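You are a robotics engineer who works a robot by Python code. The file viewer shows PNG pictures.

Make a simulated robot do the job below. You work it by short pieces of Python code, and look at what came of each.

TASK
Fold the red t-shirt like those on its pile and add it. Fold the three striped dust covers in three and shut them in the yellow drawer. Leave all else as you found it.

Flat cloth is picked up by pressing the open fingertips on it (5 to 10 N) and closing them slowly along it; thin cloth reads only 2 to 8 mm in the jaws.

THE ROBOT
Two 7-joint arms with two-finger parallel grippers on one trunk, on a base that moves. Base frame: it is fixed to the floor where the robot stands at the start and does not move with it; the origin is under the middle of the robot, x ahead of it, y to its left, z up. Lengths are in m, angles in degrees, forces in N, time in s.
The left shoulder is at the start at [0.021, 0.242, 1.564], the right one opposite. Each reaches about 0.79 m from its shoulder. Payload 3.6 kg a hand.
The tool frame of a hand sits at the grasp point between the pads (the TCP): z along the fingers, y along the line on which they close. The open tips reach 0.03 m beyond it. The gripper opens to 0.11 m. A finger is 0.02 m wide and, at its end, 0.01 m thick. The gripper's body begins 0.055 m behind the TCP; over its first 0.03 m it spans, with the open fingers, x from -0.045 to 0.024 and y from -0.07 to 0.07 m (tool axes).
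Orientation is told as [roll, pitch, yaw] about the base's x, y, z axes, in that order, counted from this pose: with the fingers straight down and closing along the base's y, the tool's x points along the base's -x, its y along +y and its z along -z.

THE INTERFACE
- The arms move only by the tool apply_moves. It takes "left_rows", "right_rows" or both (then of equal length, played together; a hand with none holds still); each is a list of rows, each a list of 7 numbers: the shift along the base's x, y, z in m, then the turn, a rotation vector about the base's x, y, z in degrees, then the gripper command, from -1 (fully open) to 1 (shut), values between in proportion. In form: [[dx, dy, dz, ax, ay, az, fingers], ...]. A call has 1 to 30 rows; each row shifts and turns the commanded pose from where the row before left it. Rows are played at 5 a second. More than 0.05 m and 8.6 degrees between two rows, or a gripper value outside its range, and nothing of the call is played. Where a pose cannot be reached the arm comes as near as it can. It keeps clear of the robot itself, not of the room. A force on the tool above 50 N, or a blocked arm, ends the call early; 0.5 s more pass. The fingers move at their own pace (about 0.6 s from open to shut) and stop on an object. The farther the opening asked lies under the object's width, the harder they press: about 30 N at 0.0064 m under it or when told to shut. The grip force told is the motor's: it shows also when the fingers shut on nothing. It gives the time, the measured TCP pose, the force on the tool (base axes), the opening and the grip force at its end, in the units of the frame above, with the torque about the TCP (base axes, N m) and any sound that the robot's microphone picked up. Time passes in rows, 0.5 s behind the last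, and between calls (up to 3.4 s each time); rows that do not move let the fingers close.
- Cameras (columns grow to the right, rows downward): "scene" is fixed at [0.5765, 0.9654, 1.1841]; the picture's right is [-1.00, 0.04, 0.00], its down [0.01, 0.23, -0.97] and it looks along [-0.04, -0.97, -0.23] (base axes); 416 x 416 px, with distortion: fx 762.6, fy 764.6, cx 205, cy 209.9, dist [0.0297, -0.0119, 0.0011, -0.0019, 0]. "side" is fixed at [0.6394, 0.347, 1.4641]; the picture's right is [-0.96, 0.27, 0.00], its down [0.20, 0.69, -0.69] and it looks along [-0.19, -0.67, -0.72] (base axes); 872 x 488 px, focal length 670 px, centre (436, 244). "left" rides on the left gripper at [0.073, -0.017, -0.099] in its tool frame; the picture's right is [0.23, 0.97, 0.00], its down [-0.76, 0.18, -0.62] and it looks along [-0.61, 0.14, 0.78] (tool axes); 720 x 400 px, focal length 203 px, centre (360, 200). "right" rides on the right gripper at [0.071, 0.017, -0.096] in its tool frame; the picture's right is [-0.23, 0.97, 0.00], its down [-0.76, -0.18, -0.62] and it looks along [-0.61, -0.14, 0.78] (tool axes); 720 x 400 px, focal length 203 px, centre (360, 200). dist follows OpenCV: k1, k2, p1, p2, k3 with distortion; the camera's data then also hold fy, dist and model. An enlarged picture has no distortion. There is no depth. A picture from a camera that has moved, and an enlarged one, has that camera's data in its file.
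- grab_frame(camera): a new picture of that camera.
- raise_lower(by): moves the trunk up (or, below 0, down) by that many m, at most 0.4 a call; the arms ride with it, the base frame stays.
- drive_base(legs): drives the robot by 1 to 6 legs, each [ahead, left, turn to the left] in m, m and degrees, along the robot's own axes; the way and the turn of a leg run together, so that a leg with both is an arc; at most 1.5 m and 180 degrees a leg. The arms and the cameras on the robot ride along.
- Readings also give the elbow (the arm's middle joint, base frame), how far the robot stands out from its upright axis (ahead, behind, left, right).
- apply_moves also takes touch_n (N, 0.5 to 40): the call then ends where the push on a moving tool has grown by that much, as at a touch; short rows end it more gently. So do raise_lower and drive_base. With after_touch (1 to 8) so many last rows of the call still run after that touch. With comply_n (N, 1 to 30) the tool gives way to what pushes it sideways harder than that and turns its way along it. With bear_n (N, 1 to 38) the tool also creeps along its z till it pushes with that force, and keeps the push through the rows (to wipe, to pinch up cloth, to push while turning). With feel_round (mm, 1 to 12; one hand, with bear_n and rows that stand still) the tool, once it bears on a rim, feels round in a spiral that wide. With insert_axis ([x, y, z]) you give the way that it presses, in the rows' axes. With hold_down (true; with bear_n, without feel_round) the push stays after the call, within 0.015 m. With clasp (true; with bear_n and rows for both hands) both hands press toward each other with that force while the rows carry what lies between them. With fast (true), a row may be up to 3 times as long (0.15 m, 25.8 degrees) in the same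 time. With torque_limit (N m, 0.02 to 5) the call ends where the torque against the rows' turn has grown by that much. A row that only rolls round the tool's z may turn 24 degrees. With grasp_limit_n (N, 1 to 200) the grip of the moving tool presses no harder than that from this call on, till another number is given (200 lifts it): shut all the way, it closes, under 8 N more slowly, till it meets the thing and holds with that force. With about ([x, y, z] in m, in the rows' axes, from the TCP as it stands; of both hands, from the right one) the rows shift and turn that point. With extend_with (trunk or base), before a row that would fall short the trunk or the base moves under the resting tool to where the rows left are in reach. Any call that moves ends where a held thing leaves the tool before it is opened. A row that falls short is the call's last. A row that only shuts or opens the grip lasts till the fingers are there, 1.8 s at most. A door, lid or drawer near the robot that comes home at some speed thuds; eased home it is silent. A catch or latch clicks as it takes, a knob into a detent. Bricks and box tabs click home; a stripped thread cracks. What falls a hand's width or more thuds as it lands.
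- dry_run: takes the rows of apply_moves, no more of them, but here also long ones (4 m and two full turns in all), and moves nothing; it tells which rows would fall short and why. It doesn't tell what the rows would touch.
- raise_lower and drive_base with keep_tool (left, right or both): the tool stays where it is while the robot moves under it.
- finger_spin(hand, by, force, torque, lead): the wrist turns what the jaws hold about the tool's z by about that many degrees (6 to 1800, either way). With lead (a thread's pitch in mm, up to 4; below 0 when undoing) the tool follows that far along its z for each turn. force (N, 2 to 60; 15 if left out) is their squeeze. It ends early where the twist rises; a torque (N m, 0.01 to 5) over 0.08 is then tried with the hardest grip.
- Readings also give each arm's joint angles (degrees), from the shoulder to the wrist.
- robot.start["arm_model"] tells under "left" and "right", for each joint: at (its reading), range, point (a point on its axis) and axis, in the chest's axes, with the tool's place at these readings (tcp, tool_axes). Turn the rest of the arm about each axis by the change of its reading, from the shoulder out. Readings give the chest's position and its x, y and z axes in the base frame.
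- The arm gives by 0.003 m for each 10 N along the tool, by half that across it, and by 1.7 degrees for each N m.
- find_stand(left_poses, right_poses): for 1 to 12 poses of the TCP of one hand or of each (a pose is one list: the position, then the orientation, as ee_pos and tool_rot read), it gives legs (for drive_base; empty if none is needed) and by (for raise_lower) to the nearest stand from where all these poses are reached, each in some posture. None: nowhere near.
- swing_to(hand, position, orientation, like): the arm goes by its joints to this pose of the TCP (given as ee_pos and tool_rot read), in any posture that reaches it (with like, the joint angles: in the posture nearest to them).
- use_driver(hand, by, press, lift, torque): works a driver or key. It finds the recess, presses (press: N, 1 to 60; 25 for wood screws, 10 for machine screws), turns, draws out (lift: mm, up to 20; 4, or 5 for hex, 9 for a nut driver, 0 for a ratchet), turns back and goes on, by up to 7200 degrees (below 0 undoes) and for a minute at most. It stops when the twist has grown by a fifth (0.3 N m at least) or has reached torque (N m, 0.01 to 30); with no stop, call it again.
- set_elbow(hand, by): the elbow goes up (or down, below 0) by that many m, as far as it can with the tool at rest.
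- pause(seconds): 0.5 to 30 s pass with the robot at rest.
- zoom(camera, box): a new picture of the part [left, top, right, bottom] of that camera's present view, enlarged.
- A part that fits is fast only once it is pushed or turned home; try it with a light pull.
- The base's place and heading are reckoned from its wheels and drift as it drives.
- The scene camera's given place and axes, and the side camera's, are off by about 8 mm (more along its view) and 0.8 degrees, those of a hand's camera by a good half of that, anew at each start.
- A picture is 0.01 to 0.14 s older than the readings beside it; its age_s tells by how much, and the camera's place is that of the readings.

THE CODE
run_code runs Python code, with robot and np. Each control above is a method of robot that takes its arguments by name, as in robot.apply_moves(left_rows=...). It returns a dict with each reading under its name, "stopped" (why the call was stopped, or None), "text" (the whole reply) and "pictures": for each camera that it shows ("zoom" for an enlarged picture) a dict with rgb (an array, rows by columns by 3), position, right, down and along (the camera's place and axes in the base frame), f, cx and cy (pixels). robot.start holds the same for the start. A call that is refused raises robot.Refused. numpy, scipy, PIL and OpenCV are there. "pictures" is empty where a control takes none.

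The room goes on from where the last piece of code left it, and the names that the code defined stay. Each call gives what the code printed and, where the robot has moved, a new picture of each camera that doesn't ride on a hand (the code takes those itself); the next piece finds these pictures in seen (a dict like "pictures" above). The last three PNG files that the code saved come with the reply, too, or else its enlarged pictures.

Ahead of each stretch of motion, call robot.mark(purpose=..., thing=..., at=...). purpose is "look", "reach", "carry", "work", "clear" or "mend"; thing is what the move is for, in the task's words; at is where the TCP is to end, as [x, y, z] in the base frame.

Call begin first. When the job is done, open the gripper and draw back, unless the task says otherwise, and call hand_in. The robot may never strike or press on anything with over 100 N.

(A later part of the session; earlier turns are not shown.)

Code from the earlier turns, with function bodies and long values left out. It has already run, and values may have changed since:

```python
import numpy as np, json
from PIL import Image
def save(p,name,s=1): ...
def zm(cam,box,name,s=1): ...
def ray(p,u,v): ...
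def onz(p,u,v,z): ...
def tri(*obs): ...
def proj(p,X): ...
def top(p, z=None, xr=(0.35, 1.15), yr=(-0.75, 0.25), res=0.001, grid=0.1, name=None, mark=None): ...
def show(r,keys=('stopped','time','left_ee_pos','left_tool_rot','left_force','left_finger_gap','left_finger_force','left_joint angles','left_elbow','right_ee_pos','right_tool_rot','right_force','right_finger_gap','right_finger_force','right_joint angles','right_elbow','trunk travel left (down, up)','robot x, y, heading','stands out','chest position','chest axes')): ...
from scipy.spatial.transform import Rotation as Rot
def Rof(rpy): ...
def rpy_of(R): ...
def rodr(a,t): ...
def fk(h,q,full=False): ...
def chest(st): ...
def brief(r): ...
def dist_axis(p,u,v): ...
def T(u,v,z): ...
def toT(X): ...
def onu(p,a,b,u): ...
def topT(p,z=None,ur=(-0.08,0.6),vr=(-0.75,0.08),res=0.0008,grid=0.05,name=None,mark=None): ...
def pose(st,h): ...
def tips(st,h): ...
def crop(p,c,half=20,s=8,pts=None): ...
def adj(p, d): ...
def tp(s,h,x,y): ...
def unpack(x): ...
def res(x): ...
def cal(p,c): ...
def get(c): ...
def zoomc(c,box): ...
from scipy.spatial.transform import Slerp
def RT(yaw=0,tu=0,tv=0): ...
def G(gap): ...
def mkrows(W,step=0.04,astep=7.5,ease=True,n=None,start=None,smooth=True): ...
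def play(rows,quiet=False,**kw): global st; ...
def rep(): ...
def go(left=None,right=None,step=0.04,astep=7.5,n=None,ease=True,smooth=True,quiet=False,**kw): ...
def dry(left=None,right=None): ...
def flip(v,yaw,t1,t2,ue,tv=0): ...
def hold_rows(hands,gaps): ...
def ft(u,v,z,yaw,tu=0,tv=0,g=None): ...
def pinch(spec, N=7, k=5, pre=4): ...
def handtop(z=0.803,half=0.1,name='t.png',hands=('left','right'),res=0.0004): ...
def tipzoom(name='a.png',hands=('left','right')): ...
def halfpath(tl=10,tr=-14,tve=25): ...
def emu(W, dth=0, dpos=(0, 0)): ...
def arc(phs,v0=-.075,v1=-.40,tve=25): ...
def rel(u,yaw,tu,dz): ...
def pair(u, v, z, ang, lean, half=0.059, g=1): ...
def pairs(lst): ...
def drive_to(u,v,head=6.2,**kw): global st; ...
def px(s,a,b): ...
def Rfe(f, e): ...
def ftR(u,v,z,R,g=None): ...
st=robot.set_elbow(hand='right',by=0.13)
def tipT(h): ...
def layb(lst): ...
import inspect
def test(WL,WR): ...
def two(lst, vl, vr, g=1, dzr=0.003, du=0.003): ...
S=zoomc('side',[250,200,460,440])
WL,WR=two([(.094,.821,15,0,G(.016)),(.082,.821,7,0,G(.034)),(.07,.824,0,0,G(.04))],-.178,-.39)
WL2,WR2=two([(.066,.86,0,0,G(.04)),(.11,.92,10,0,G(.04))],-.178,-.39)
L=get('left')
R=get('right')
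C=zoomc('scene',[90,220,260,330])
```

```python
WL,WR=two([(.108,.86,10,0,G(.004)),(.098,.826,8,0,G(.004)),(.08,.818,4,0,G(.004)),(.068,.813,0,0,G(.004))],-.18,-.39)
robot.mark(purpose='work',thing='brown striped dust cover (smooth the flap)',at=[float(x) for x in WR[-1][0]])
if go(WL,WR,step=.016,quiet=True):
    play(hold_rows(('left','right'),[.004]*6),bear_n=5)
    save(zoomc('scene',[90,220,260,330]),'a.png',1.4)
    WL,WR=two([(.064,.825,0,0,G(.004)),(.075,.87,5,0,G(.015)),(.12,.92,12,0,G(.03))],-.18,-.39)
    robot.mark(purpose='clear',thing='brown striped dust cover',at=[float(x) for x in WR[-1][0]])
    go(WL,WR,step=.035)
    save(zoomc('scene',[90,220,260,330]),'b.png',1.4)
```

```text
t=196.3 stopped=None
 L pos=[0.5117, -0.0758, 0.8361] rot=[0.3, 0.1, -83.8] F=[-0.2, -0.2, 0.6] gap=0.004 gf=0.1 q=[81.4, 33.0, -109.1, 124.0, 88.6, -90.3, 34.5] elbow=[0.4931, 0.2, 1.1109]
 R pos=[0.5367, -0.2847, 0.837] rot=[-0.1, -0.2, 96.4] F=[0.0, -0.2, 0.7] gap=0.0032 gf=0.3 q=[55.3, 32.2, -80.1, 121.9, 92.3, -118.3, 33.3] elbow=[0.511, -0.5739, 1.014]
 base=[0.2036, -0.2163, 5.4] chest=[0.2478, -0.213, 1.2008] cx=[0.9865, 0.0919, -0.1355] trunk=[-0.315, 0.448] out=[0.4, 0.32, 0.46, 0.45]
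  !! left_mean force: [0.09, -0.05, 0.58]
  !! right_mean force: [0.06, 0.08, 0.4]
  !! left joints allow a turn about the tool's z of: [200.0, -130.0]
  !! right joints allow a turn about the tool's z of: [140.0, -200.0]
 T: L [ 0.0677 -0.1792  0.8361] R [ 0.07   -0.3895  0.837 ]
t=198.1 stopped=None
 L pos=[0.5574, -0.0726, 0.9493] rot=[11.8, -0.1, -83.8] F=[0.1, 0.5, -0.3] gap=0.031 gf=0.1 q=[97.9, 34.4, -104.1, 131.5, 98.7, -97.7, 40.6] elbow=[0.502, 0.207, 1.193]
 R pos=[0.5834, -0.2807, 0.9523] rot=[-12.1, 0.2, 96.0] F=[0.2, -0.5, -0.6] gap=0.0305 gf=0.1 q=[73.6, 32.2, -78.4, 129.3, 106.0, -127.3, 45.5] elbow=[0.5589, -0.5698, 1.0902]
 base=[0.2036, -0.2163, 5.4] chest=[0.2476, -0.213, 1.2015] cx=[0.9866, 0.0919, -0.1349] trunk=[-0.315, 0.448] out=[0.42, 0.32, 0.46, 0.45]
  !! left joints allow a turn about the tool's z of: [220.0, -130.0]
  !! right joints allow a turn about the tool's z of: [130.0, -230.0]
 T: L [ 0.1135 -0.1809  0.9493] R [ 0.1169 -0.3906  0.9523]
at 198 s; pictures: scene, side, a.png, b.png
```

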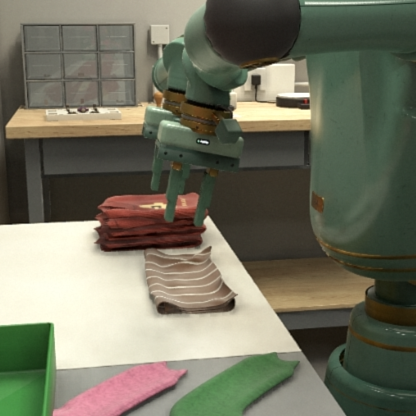

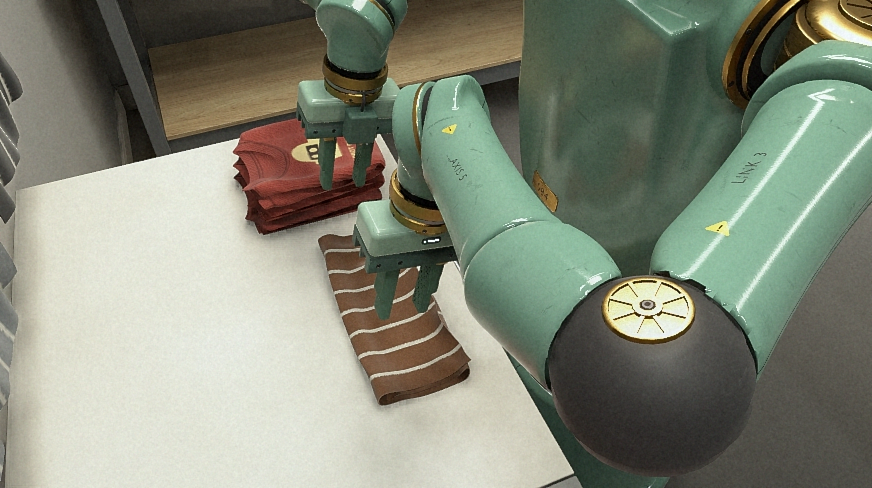

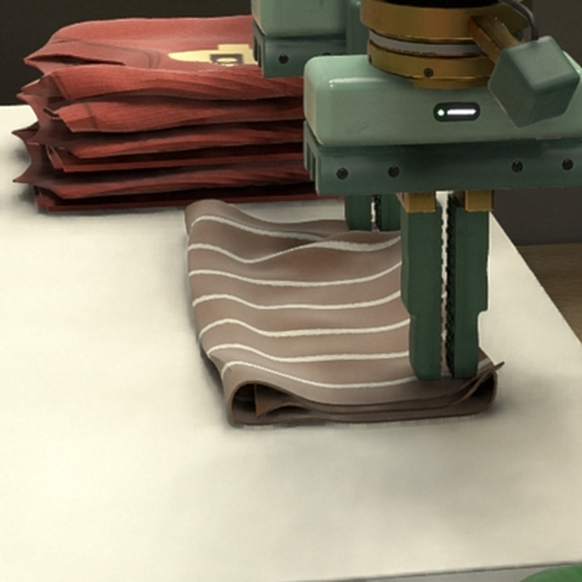

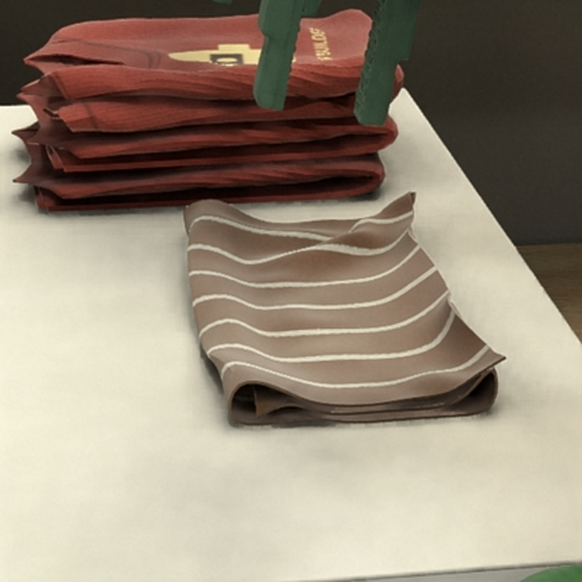

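```python
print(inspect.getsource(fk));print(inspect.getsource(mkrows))
am=robot.start['arm_model']['right'];print(am.keys() if isinstance(am,dict) else type(am))
print(am)
L=get('left');R=get('right');S=get('side')
save(zoomc('left',[540,220,720,400]),'a.png');save(zoomc('right',[0,220,220,400]),'b.png')
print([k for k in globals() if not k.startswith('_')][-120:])
```

```text
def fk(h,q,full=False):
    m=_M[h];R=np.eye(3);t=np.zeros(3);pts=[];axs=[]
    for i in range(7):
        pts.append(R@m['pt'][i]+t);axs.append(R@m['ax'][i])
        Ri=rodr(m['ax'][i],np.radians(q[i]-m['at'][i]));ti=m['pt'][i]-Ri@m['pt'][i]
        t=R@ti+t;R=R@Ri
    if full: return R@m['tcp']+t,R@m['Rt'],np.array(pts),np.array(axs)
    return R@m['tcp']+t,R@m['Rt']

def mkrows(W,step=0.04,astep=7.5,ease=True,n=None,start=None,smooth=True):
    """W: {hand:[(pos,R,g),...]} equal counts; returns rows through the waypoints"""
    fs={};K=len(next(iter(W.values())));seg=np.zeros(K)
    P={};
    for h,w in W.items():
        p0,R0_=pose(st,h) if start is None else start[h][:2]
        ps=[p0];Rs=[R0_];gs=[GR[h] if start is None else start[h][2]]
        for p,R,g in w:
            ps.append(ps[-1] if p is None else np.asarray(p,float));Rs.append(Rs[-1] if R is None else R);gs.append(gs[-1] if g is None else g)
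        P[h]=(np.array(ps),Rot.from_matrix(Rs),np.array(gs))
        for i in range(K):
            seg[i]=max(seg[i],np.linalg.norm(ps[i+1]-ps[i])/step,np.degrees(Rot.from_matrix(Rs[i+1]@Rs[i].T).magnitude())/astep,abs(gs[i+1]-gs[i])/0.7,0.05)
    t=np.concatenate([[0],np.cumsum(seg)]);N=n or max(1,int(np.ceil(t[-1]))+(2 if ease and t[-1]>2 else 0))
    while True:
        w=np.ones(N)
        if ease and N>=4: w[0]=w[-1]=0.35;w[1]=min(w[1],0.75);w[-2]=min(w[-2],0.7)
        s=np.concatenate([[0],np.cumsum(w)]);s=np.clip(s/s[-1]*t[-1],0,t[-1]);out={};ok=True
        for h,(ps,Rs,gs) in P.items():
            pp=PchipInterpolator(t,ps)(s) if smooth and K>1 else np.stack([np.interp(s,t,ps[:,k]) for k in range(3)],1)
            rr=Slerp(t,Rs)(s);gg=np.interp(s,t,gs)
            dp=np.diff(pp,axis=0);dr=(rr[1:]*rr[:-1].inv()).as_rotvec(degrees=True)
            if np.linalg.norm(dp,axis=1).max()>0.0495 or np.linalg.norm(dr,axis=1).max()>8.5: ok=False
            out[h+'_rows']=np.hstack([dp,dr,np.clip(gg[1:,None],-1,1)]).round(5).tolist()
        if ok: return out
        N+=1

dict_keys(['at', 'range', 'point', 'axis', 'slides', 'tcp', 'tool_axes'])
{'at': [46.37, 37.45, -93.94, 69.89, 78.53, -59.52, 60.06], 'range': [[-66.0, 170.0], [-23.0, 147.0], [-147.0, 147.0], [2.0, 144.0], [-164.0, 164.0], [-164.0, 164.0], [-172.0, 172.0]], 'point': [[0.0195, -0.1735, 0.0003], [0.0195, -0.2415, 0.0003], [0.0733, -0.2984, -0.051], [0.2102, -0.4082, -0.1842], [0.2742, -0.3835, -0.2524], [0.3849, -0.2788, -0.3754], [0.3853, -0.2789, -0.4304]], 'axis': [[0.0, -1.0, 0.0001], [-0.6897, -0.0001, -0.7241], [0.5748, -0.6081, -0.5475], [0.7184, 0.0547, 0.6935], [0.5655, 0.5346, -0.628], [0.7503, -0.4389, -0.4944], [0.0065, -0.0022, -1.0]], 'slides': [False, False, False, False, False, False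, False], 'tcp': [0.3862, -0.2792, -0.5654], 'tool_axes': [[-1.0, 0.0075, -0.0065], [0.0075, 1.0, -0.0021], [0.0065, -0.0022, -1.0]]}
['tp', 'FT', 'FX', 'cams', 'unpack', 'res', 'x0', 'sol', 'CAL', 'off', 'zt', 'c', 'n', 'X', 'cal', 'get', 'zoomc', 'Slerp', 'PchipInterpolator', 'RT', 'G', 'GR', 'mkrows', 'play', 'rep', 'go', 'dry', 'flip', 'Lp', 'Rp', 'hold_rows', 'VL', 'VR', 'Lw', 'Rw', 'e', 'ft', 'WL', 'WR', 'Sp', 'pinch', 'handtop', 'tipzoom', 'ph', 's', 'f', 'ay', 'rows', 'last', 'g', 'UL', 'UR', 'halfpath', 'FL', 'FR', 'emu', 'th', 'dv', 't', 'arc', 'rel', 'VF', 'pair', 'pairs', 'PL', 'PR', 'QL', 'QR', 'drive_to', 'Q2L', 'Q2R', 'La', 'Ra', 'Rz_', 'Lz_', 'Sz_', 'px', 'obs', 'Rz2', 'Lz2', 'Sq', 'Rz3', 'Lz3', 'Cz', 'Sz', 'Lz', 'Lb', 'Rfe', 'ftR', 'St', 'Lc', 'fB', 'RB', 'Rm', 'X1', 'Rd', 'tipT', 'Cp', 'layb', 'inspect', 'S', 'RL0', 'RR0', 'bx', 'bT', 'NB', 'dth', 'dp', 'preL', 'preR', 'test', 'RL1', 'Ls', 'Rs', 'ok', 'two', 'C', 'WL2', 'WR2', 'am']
at 198 s; pictures: a.png, b.png
```

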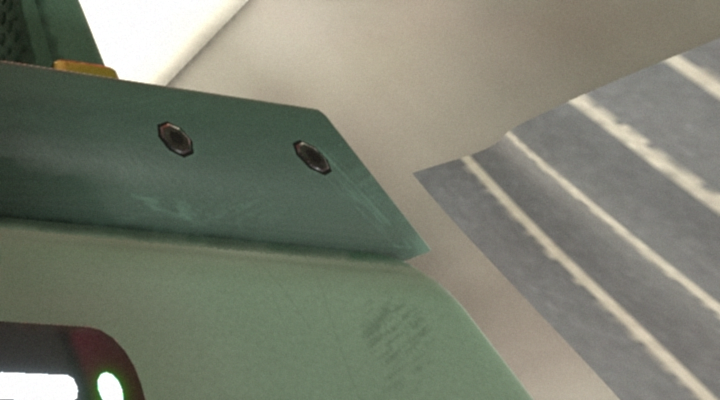

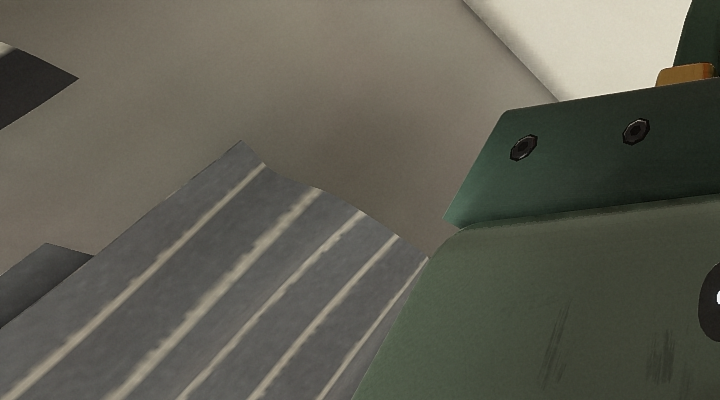

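```python
La=zoomc('left',[540,220,720,400]);Ra=zoomc('right',[0,220,220,400])
X,e=tri((La,414,173),(Ra,240,140));print('front right corner',toT(X),e)
print('stripe ends',[toT(tri((La,*a),(Ra,*b))[0]).round(3) for a,b in[((465,156),(263,165)),((508,133),(316,190)),((574,99),(362,212)),((670,60),(397,235))]])
for u in(.47,.49,.51): print('back corner',u,toT(onu(Ra,45,243,u)),'dark corner',toT(onu(Ra,78,78,u-.03)))
def Rg(h,phi=20,psi=28):
    s=1 if h=='left' else -1;phi,psi=np.radians([phi,psi])
    f=np.array([np.cos(phi)*np.cos(psi),-s*np.cos(phi)*np.sin(psi),np.sin(phi)])
    d=np.array([0,f[1],f[2]]);d/=np.linalg.norm(d);x=np.array([0,s*d[2],abs(d[1])])
    return Rfe(f,-x)
from scipy.optimize import least_squares
def chestT():
    return np.array(st['chest position']) if 'chest position' in st else None
print([k for k in st.keys()])
for h in('left','right'):
    print(h,Rot.from_matrix(Rg(h)@pose(st,h)[1].T).as_rotvec(degrees=True))
WL=[ftR(.37,-.07,.99,Rg('left',12),G(.07)),ftR(.455,-.105,1.012,Rg('left'),G(.07))]
WR=[ftR(.37,-.345,1.0,Rg('right',12),G(.07)),ftR(.455,-.305,1.012,Rg('right'),G(.07))]
dry(WL,WR)
```

```text
front right corner [ 0.4601 -0.3127  0.9856] [0.0041, 0.0041]
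stripe ends [array([ 0.47 , -0.289,  0.988]), array([ 0.46 , -0.259,  0.989]), array([ 0.457, -0.226,  0.988]), array([ 0.46 , -0.191,  0.99 ])]
back corner 0.47 [-0.001  -0.4262  1.0489] dark corner [-0.037  -0.4797  1.0004]
back corner 0.49 [ 0.0196 -0.4211  1.0489] dark corner [-0.0166 -0.477   0.9976]
back corner 0.51 [ 0.0403 -0.4159  1.0488] dark corner [ 0.0038 -0.4744  0.9949]
['stopped', 'text', 'time', 'left_ee_pos', 'left_tool_rot', 'left_force', 'left_ft_torque', 'left_finger_gap', 'left_finger_force', 'left_joint angles', 'left_elbow', 'right_ee_pos', 'right_tool_rot', 'right_force', 'right_ft_torque', 'right_finger_gap', 'right_finger_force', 'right_joint angles', 'right_elbow', "left joints allow a turn about the tool's z of", "right joints allow a turn about the tool's z of", 'trunk travel left (down, up)', 'robot x, y, heading', 'stands out', 'chest position', 'chest axes', 'pictures']
left [ 45.033  -98.9459 -50.4766]
right [ -22.885  -105.8599   50.7356]
every row is in reach
at 198 s; pictures: scene, side, 379_zoom.png, 380_zoom.png
```

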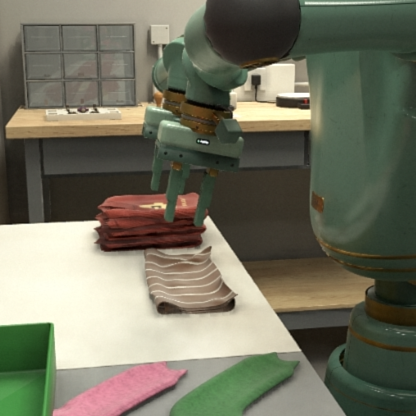

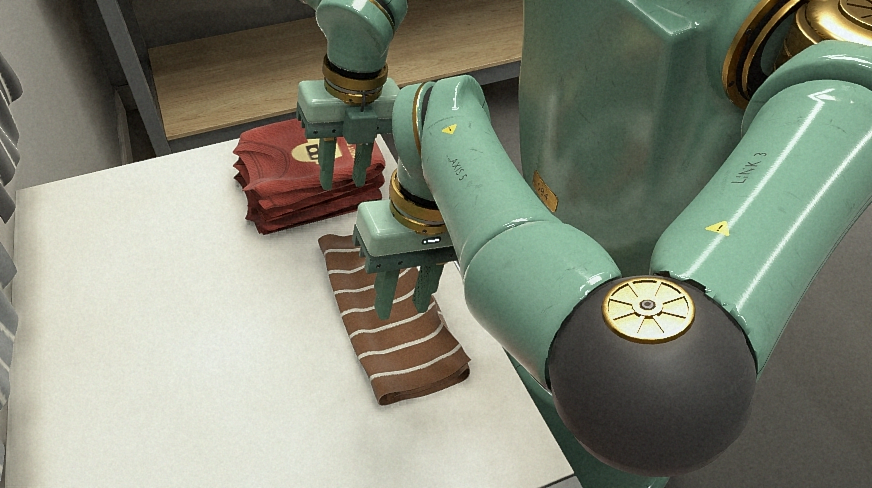

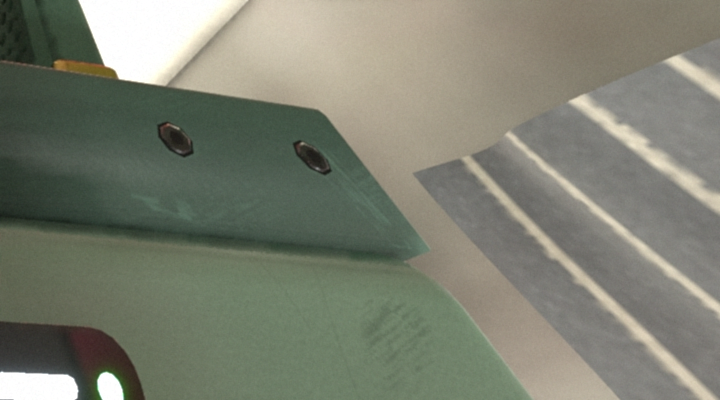

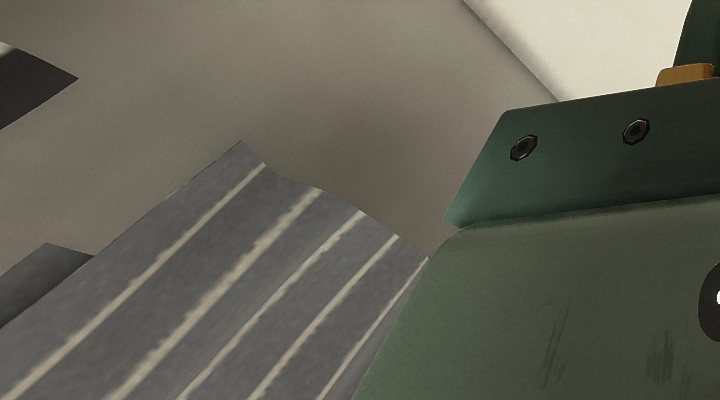

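```python
def mid(R0,R1,t): return Slerp([0,1],Rot.from_matrix([R0,R1]))(t).as_matrix()
RLg,RRg=Rg('left',20,24),Rg('right',20,24)
RL0,RR0=pose(st,'left')[1],pose(st,'right')[1]
WL=[ftR(.26,-.125,.965,mid(RL0,RLg,.5),G(.05)),ftR(.385,-.065,1.0,mid(RL0,RLg,.94),G(.08))]
WR=[ftR(.26,-.36,.97,mid(RR0,RRg,.5),G(.05)),ftR(.385,-.32,1.0,mid(RR0,RRg,.94),G(.08))]
if 'every row' in dry(WL,WR):
    robot.mark(purpose='reach',thing='front corners of the light-grey striped dust cover',at=[float(x) for x in T(.44,-.30,1.0)])
    go(WL,WR,step=.04,astep=8)
    print('elbows',toT(np.array(st['left_elbow'])),toT(np.array(st['right_elbow'])))
    L=get('left');R=get('right');Image.fromarray(np.vstack([L['rgb'],R['rgb']])).resize((1080,1200)).save('a.png')
```

```text
every row is in reach
t=201.8 stopped=None
 L pos=[0.7867, 0.0791, 0.9922] rot=[111.8, 45.7, -87.9] F=[0.5, 0.3, -2.1] gap=0.079 gf=0.0 q=[86.9, 47.0, -124.9, 93.2, -44.4, -76.8, 36.2] elbow=[0.4471, 0.2609, 1.14]
 R pos=[0.8165, -0.1941, 0.9925] rot=[-111.7, 46.2, 100.2] F=[2.5, -1.5, -2.6] gap=0.0785 gf=0.0 q=[84.7, 18.4, -121.3, 86.6, -21.6, -85.8, 22.2] elbow=[0.5879, -0.4991, 1.1161]
 base=[0.2036, -0.2163, 5.4] chest=[0.2476, -0.2133, 1.2018] cx=[0.9866, 0.092, -0.1346] trunk=[-0.315, 0.448] out=[0.66, 0.32, 0.53, 0.39]
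  !! left joints allow a turn about the tool's z of: [220.0, -150.0]
  !! right joints allow a turn about the tool's z of: [200.0, -210.0]
 T: L [ 0.3579 -0.0549  0.9922] R [ 0.358  -0.3297  0.9925]
elbows [0.0399 0.1625 1.14  ] [ 0.0978 -0.6082  1.1161]
at 202 s; pictures: scene, side, a.png
```

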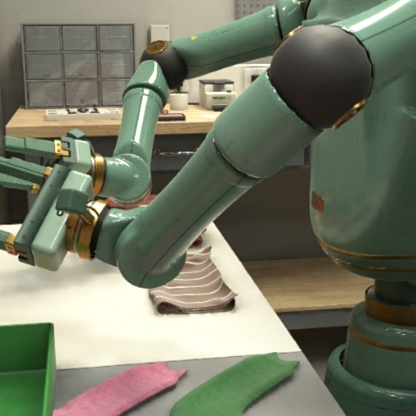

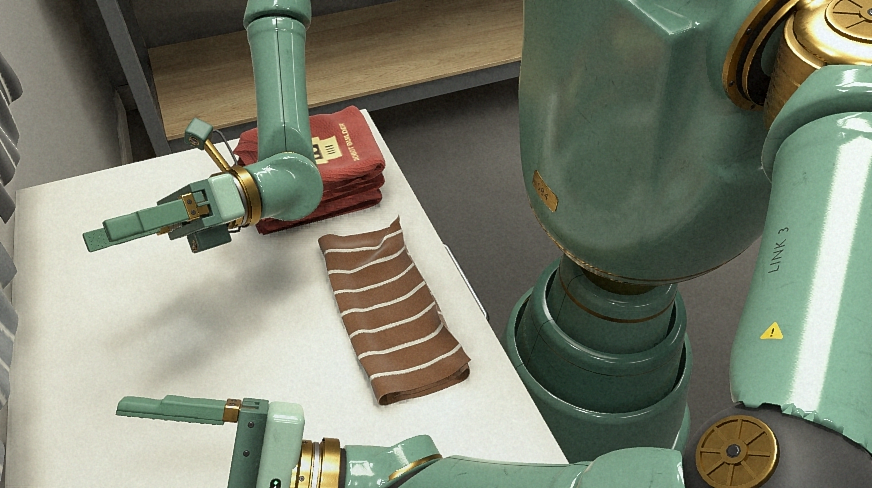

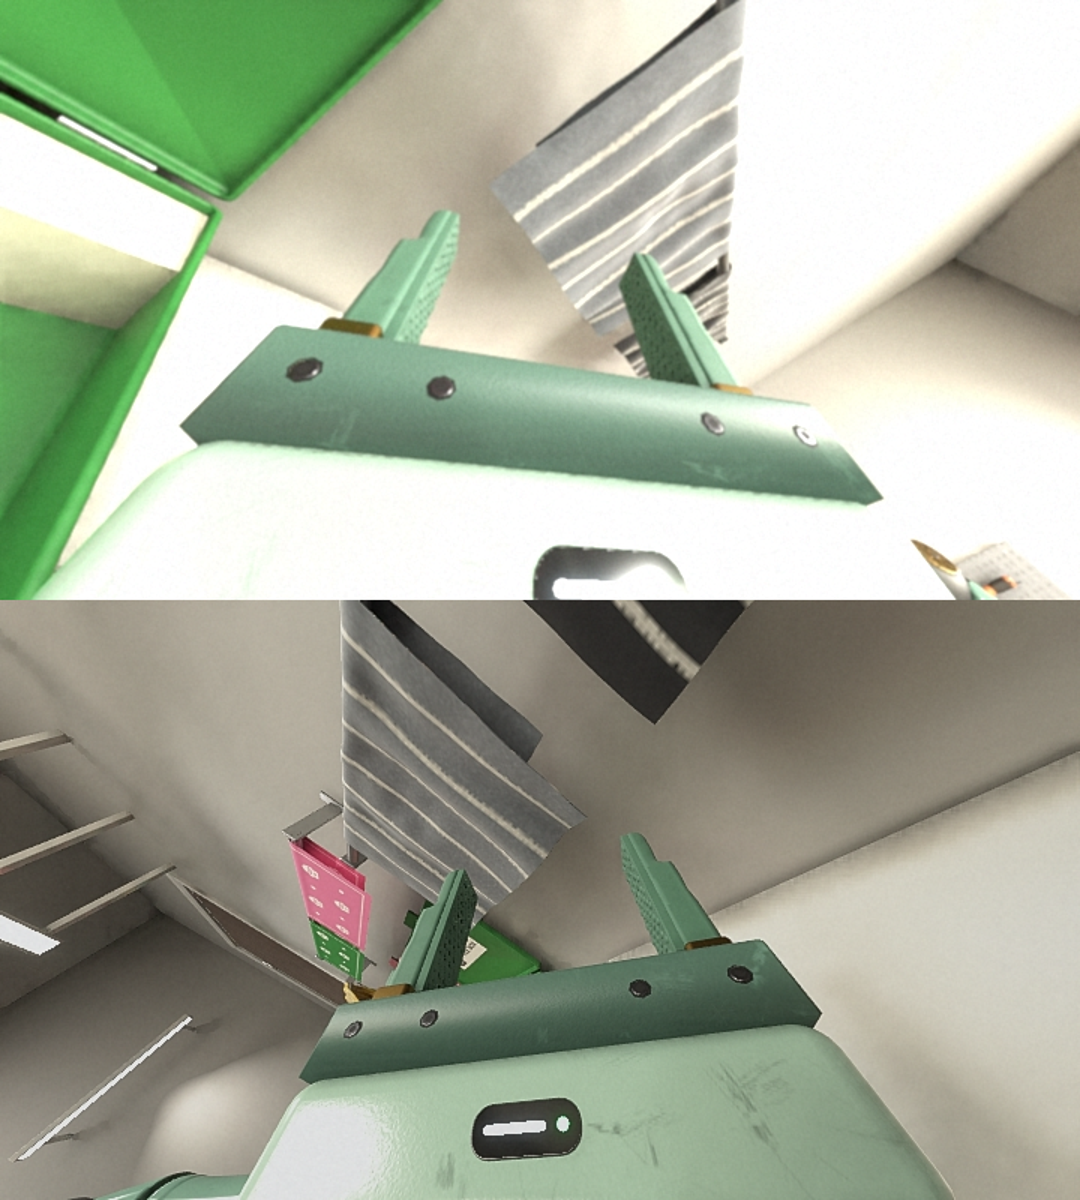

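```python
Lb=zoomc('left',[300,70,480,270]);Rb=zoomc('right',[270,60,450,260]);Sb=zoomc('side',[0,120,120,400])
print(Lb['rgb'].shape,Rb['rgb'].shape,Sb['rgb'].shape)
save(Lb,'a.png',2);save(Rb,'b.png',2);save(Sb,'c.png',2)
```

```text
(400, 720, 3) (400, 720, 3) (488, 872, 3)
at 202 s; pictures: a.png, b.png, c.png
```

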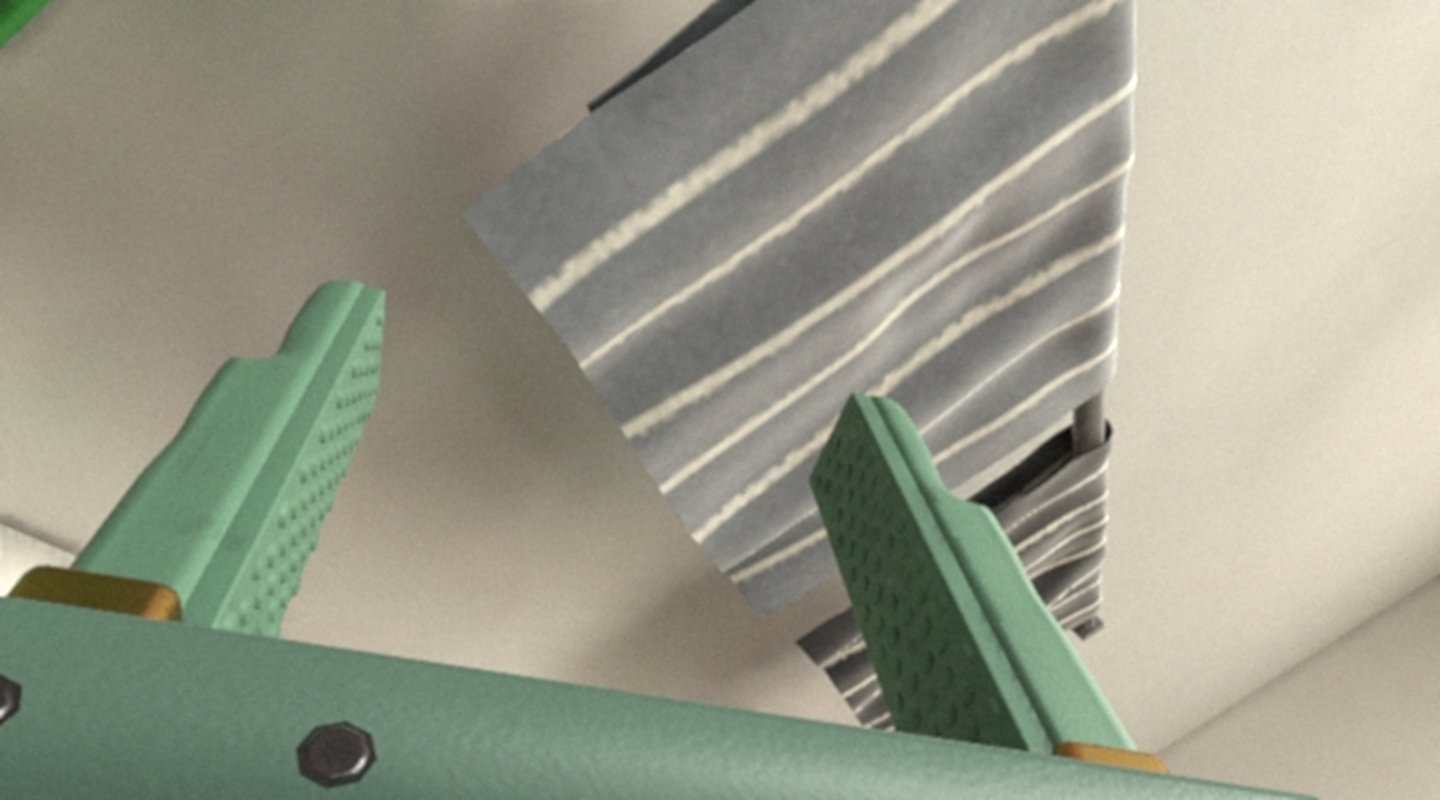

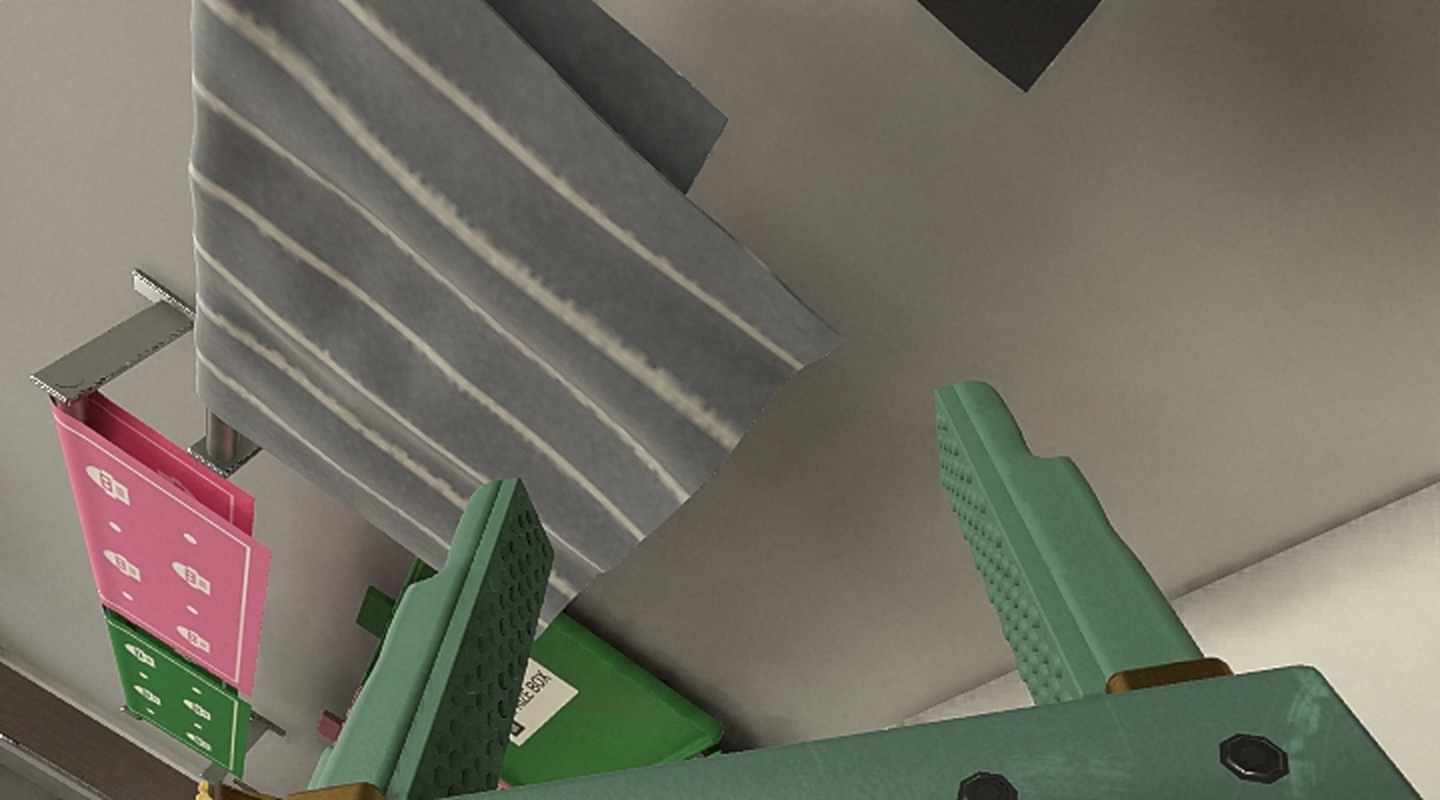

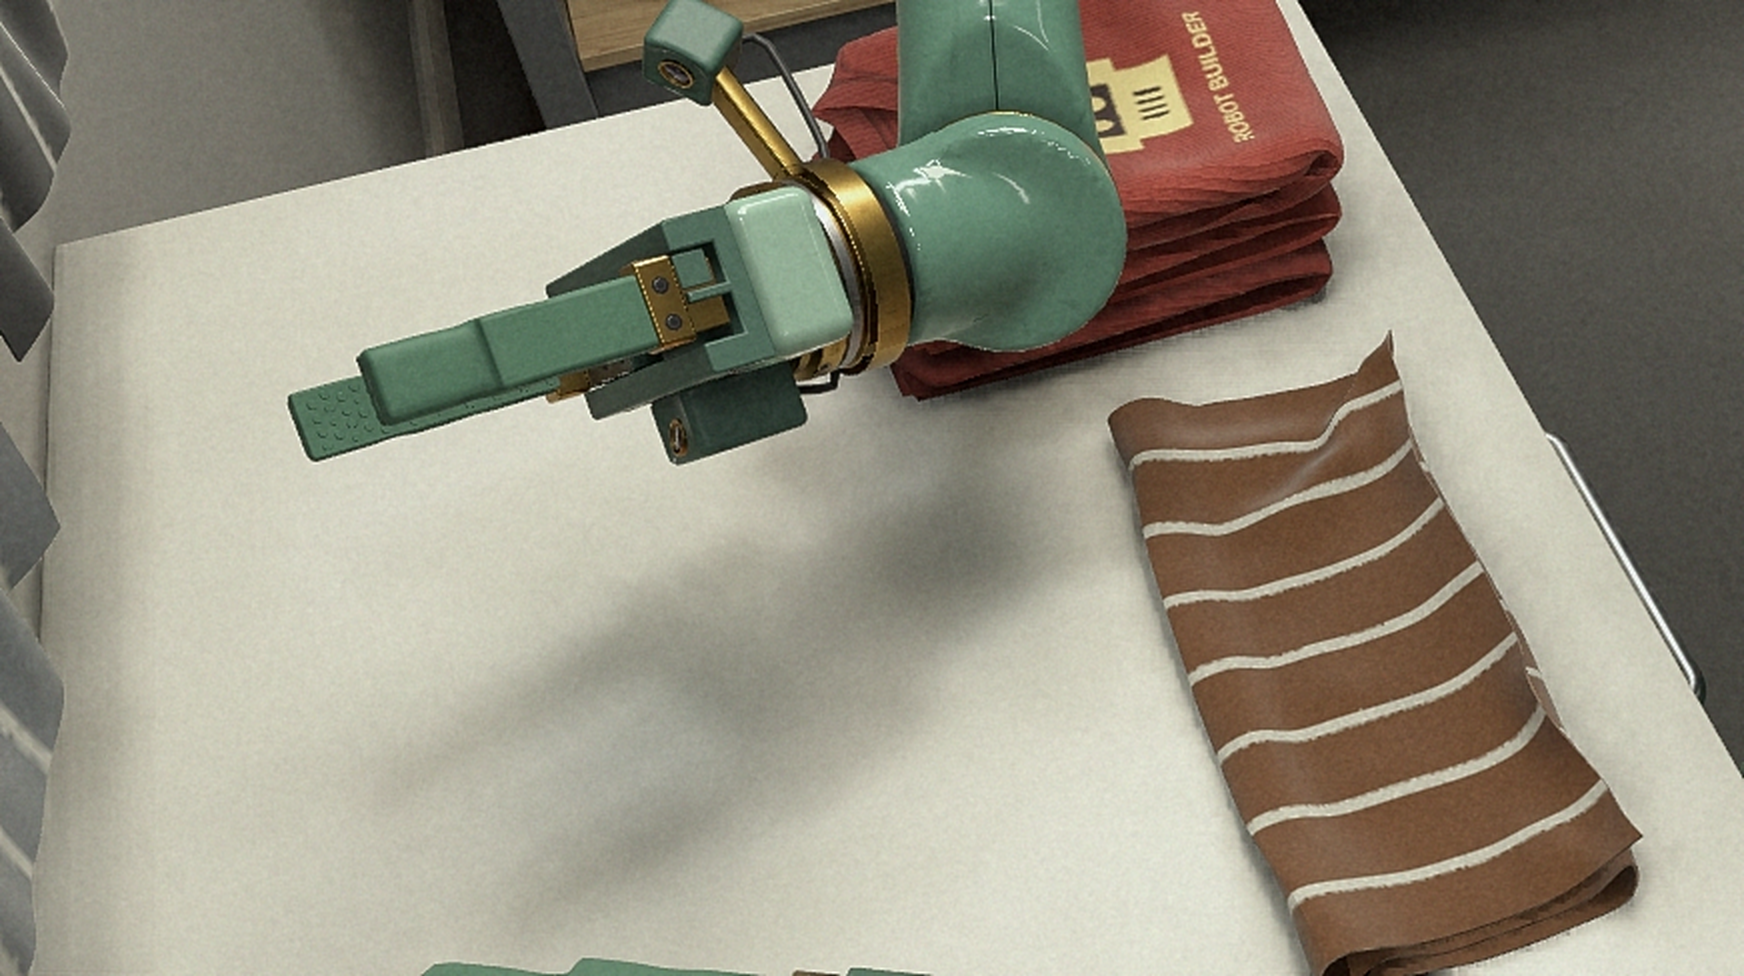

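```python
def t2(*o):
    X,e=tri(*o);return toT(X).round(4),e
print('right corner',t2((Lb,760/2,615/2),(Rb,843/2,340/2)),t2((Rb,843/2,340/2),(Ra,240,140)),t2((Lb,760/2,615/2),(Rb,843/2,340/2),(Sb,30,263)))
sl=[(535,305),(583,366),(626,434),(662,490),(697,539),(727,570),(733,579)]
sr=[(540,632),(577,590),(605,570),(645,537),(688,499),(735,445),(803,367)]
for a,b in zip(sl,sr): print(t2((Lb,a[0]/2,a[1]/2),(Rb,b[0]/2,b[1]/2)))
for z in(.983,.987,.991): print('left corner',z,toT(onz(Lb,465/2,211/2,z)))
print('back right',t2((Rb,728/2,120/2),(Ra,45,243)))
print('back left',onu(Lb,588/2,105/2,.48),onu(Lb,588/2,105/2,.5))
print('dark left corner',t2((Rb,1027/2,92/2),(Ra,78,78),(Lb,797/2,641/2)),t2((Rb,1027/2,92/2),(Lb,797/2,641/2),(Sb,10,180)))
```

```text
right corner (array([ 0.4579, -0.3129,  0.989 ]), [0.0031, 0.0031]) (array([ 0.4529, -0.3162,  0.9918]), [0.0009, 0.0009]) (array([ 0.4568, -0.3115,  0.988 ]), [0.0019, 0.0046, 0.003])
(array([ 0.4566, -0.0937,  1.    ]), [0.0052, 0.0052])
(array([ 0.4651, -0.1281,  0.999 ]), [0.0049, 0.0049])
(array([ 0.4612, -0.159 ,  0.9959]), [0.0045, 0.0045])
(array([ 0.4603, -0.1932,  0.9929]), [0.0042, 0.0042])
(array([ 0.4575, -0.2278,  0.9909]), [0.0039, 0.0039])
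(array([ 0.4576, -0.2606,  0.9915]), [0.0035, 0.0035])
(array([ 0.4692, -0.2903,  0.9902]), [0.0039, 0.0039])
left corner 0.983 [ 0.7079 -0.206   0.983 ]
left corner 0.987 [ 0.6298 -0.1612  0.987 ]
left corner 0.991 [ 0.5517 -0.1164  0.991 ]
back right (array([ 0.4835, -0.3243,  1.0492]), [0.0005, 0.0005])
back left [ 0.48   -0.0743  1.0347] [ 0.5    -0.0857  1.0378]
dark left corner (array([ 0.4659, -0.3793,  0.995 ]), [0.0024, 0.0018, 0.0042]) (array([ 0.4653, -0.3779,  0.9933]), [0.0043, 0.0024, 0.0022])
at 202 s; pictures: none, as the robot has not moved
```

```python
for u in(.45,.457,.465): print(onu(Lb,465/2,211/2,u).round(4),onu(Lb,535/2,305/2,u).round(4))
def corner_path(h,P,R,w=.08):
    s=1 if h=='left' else -1;d=np.array([0,-s*.745,.667]);P=np.array(P)
    return [ftR(*(P-.03*d-np.array([.025,0,0])),R,G(w)),ftR(*(P-.024*d),R,G(w)),ftR(*P,R,G(w))]
WL=corner_path('left',(.461,-.092,1.02),RLg);WR=corner_path('right',(.467,-.289,1.015),RRg)
if 'every row' in dry(WL,WR):
    go(WL,WR,step=.016)
    print('elbows',toT(np.array(st['left_elbow'])),toT(np.array(st['right_elbow'])))
    Lc=zoomc('left',[270,90,470,230]);Rc=zoomc('right',[270,100,470,240]);Image.fromarray(np.vstack([Lc['rgb'],Rc['rgb']])).resize((1080,1200)).save('a.png')
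    save(zoomc('side',[0,180,160,488]),'b.png',1.2)
```

```text
[ 0.45   -0.0581  0.9962] [ 0.45   -0.0889  0.9953]
[ 0.457  -0.0621  0.9958] [ 0.457  -0.0942  0.9949]
[ 0.465  -0.0667  0.9954] [ 0.465  -0.1003  0.9944]
every row is in reach
t=204.6 stopped=None
 L pos=[0.8665, 0.0632, 1.0101] rot=[120.6, 48.0, -84.0] F=[0.5, 0.6, -1.9] gap=0.079 gf=0.1 q=[86.7, 34.1, -123.8, 70.0, -49.9, -72.8, 46.2] elbow=[0.493, 0.2081, 1.1309]
 R pos=[0.8962, -0.1559, 1.0049] rot=[-120.7, 48.1, 96.1] F=[2.6, -1.6, -2.4] gap=0.0785 gf=0.0 q=[82.8, 5.2, -121.6, 54.6, -34.2, -71.6, 32.5] elbow=[0.5871, -0.4279, 1.1039]
 base=[0.2036, -0.2163, 5.4] chest=[0.2479, -0.2132, 1.2016] cx=[0.9866, 0.0919, -0.1349] trunk=[-0.315, 0.448] out=[0.75, 0.32, 0.47, 0.32]
  !! left joints allow a turn about the tool's z of: [230.0, -130.0]
  !! right joints allow a turn about the tool's z of: [150.0, -220.0]
 T: L [ 0.4355 -0.0793  1.0101] R [ 0.4413 -0.3003  1.0049]
elbows [0.0798 0.1051 1.1309] [ 0.1047 -0.5373  1.1039]
at 205 s; pictures: scene, side, a.png, b.png
```

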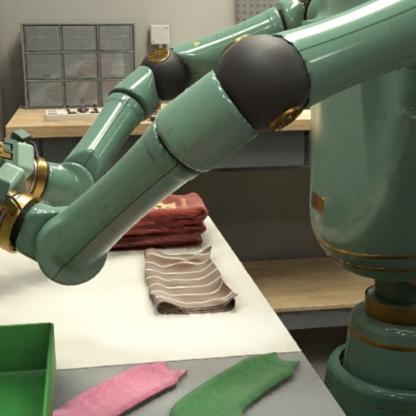

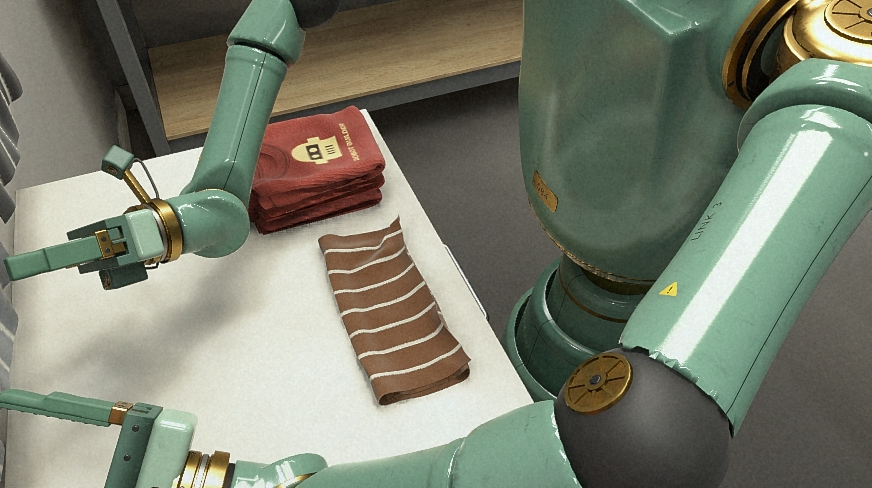

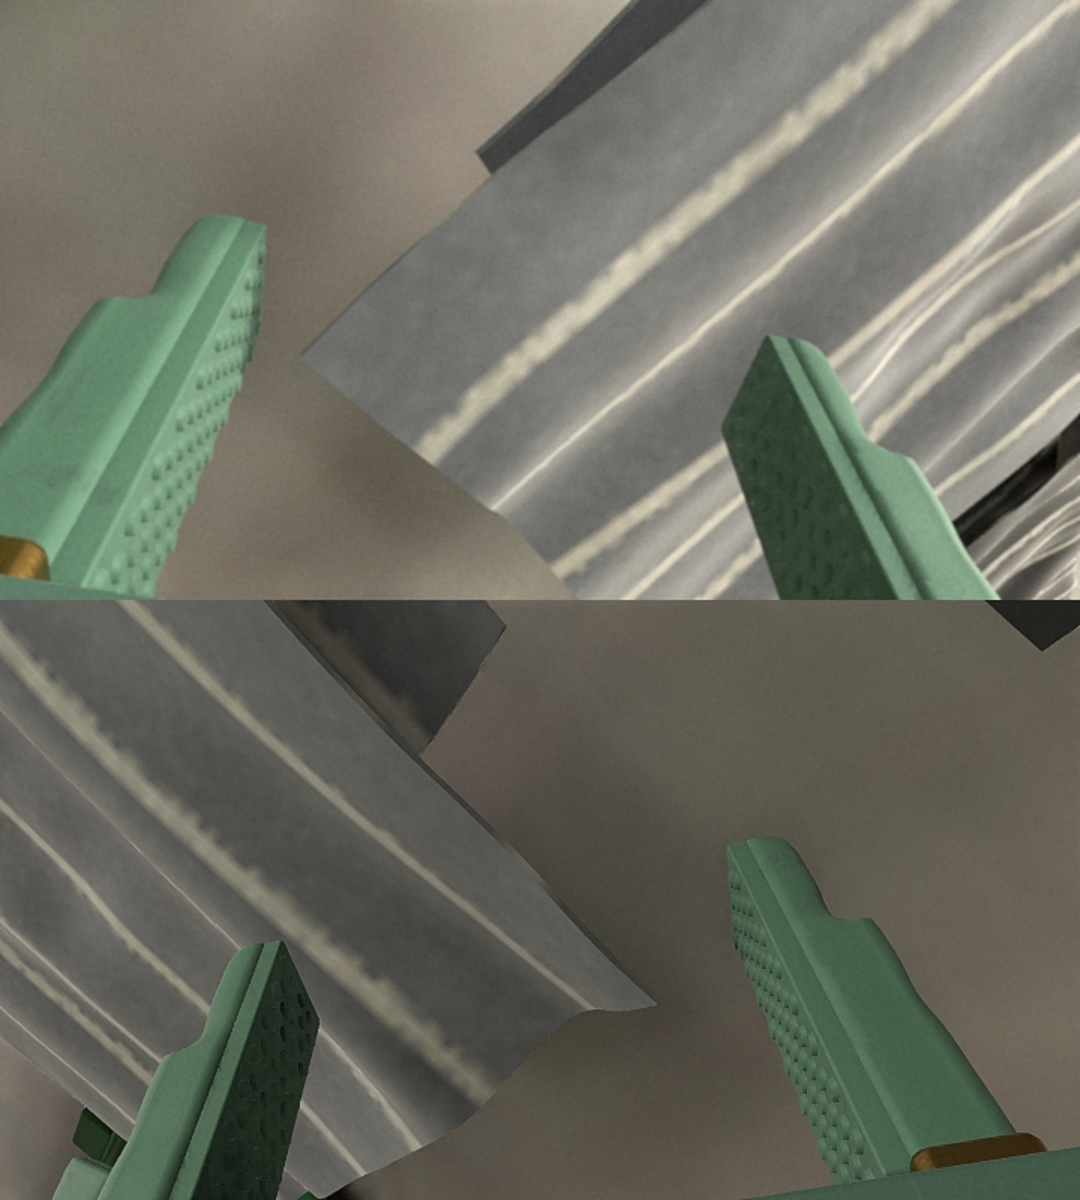

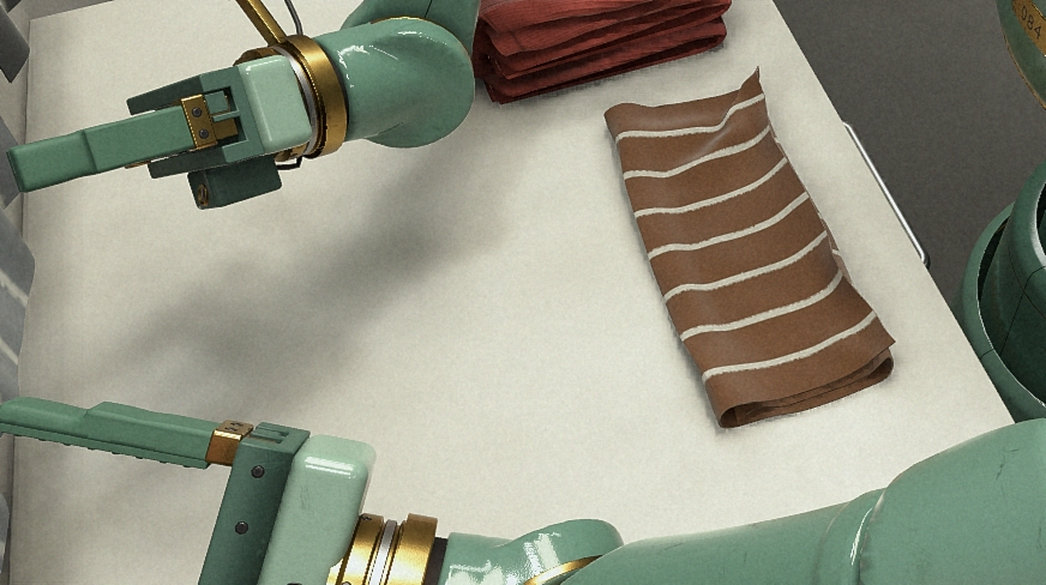

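```python
def intool(h,X): p,R=pose(st,h);return (R.T@(X-p)).round(4)
for nm,h,o in[('L corner','left',((Lb,465/2,211/2),(Lc,302/1.5,353/1.5))),('L stripe','left',((Lb,535/2,305/2),(Lc,423/1.5,457/1.5))),('L back','left',((Lb,588/2,105/2),(Lc,476/1.5,152/1.5))),
              ('R corner','right',((Rb,843/2,340/2),(Rc,657/1.5,404/1.5))),('R stripe','right',((Rb,803/2,367/2),(Rc,592/1.5,408/1.5))),('R back','right',((Rb,728/2,120/2),(Rc,506/1.5,26/1.5)))]:
    X,e=tri(*o);print(nm,toT(X).round(4),e,'tool',intool(h,X))
```

```text
L corner [ 0.4674 -0.0682  0.9955] [0.0002, 0.0002] tool [-0.0034 -0.0318  0.0182]
L stripe [ 0.4628 -0.0988  0.9948] [0.0003, 0.0003] tool [-0.0244 -0.0103  0.0257]
L back [ 0.4825 -0.0758  1.0355] [0.0004, 0.0004] tool [ 0.0213 -0.0117  0.0477]
R corner [ 0.4569 -0.3141  0.9919] [0.0004, 0.0004] tool [-0.0005  0.0242  0.0037]
R stripe [ 0.4695 -0.2903  0.9942] [0.0001, 0.0001] tool [-0.0147  0.0141  0.0244]
R back [ 0.487  -0.3228  1.0497] [0.0004, 0.0004] tool [0.0483 0.0119 0.046 ]
at 205 s; pictures: none, as the robot has not moved
```

```python
pl,Rl=pose(st,'left');pr,Rr=pose(st,'right')
dl=Rl[:,2]*.011-Rl[:,0]*.003
rows={'left_rows':[list(dl*.5)+[0,0,0,G(.08)],list(dl*.5)+[0,0,0,G(.08)]]+hold_rows(['left'],[.06,.04,.022,0,0])['left_rows'],
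      'right_rows':hold_rows(['right'],[.08,.08,.06,.04,.022,0,0])['right_rows']}
play({k:np.array(v).round(5).tolist() for k,v in rows.items()})
Lc=zoomc('left',[270,90,470,230]);Rc=zoomc('right',[270,100,470,240]);Image.fromarray(np.vstack([Lc['rgb'],Rc['rgb']])).resize((1080,1200)).save('a.png')
```

```text
t=208.6 stopped=None
 L pos=[0.8767, 0.0578, 1.0119] rot=[120.7, 48.3, -84.0] F=[0.3, 0.4, -1.9] gap=0.0022 gf=30.0 q=[86.5, 32.2, -123.3, 67.2, -50.3, -71.5, 46.6] elbow=[0.4979, 0.1992, 1.1301]
 R pos=[0.8962, -0.1557, 1.0048] rot=[-120.9, 48.2, 95.9] F=[2.7, -1.5, -2.5] gap=0.0019 gf=30.4 q=[82.7, 5.1, -121.5, 54.4, -34.5, -71.5, 32.3] elbow=[0.5871, -0.4279, 1.1039]
 base=[0.2036, -0.2163, 5.4] chest=[0.2479, -0.2132, 1.2016] cx=[0.9866, 0.0919, -0.135] trunk=[-0.315, 0.448] out=[0.73, 0.32, 0.46, 0.32]
  !! left_mean force: [0.45, 0.5, -1.98]
  !! right_mean force: [2.69, -1.51, -2.59]
  !! left joints allow a turn about the tool's z of: [230.0, -130.0]
  !! right joints allow a turn about the tool's z of: [150.0, -220.0]
 T: L [ 0.445  -0.0858  1.0119] R [ 0.4414 -0.3001  1.0048]
at 209 s; pictures: scene, side, a.png
```

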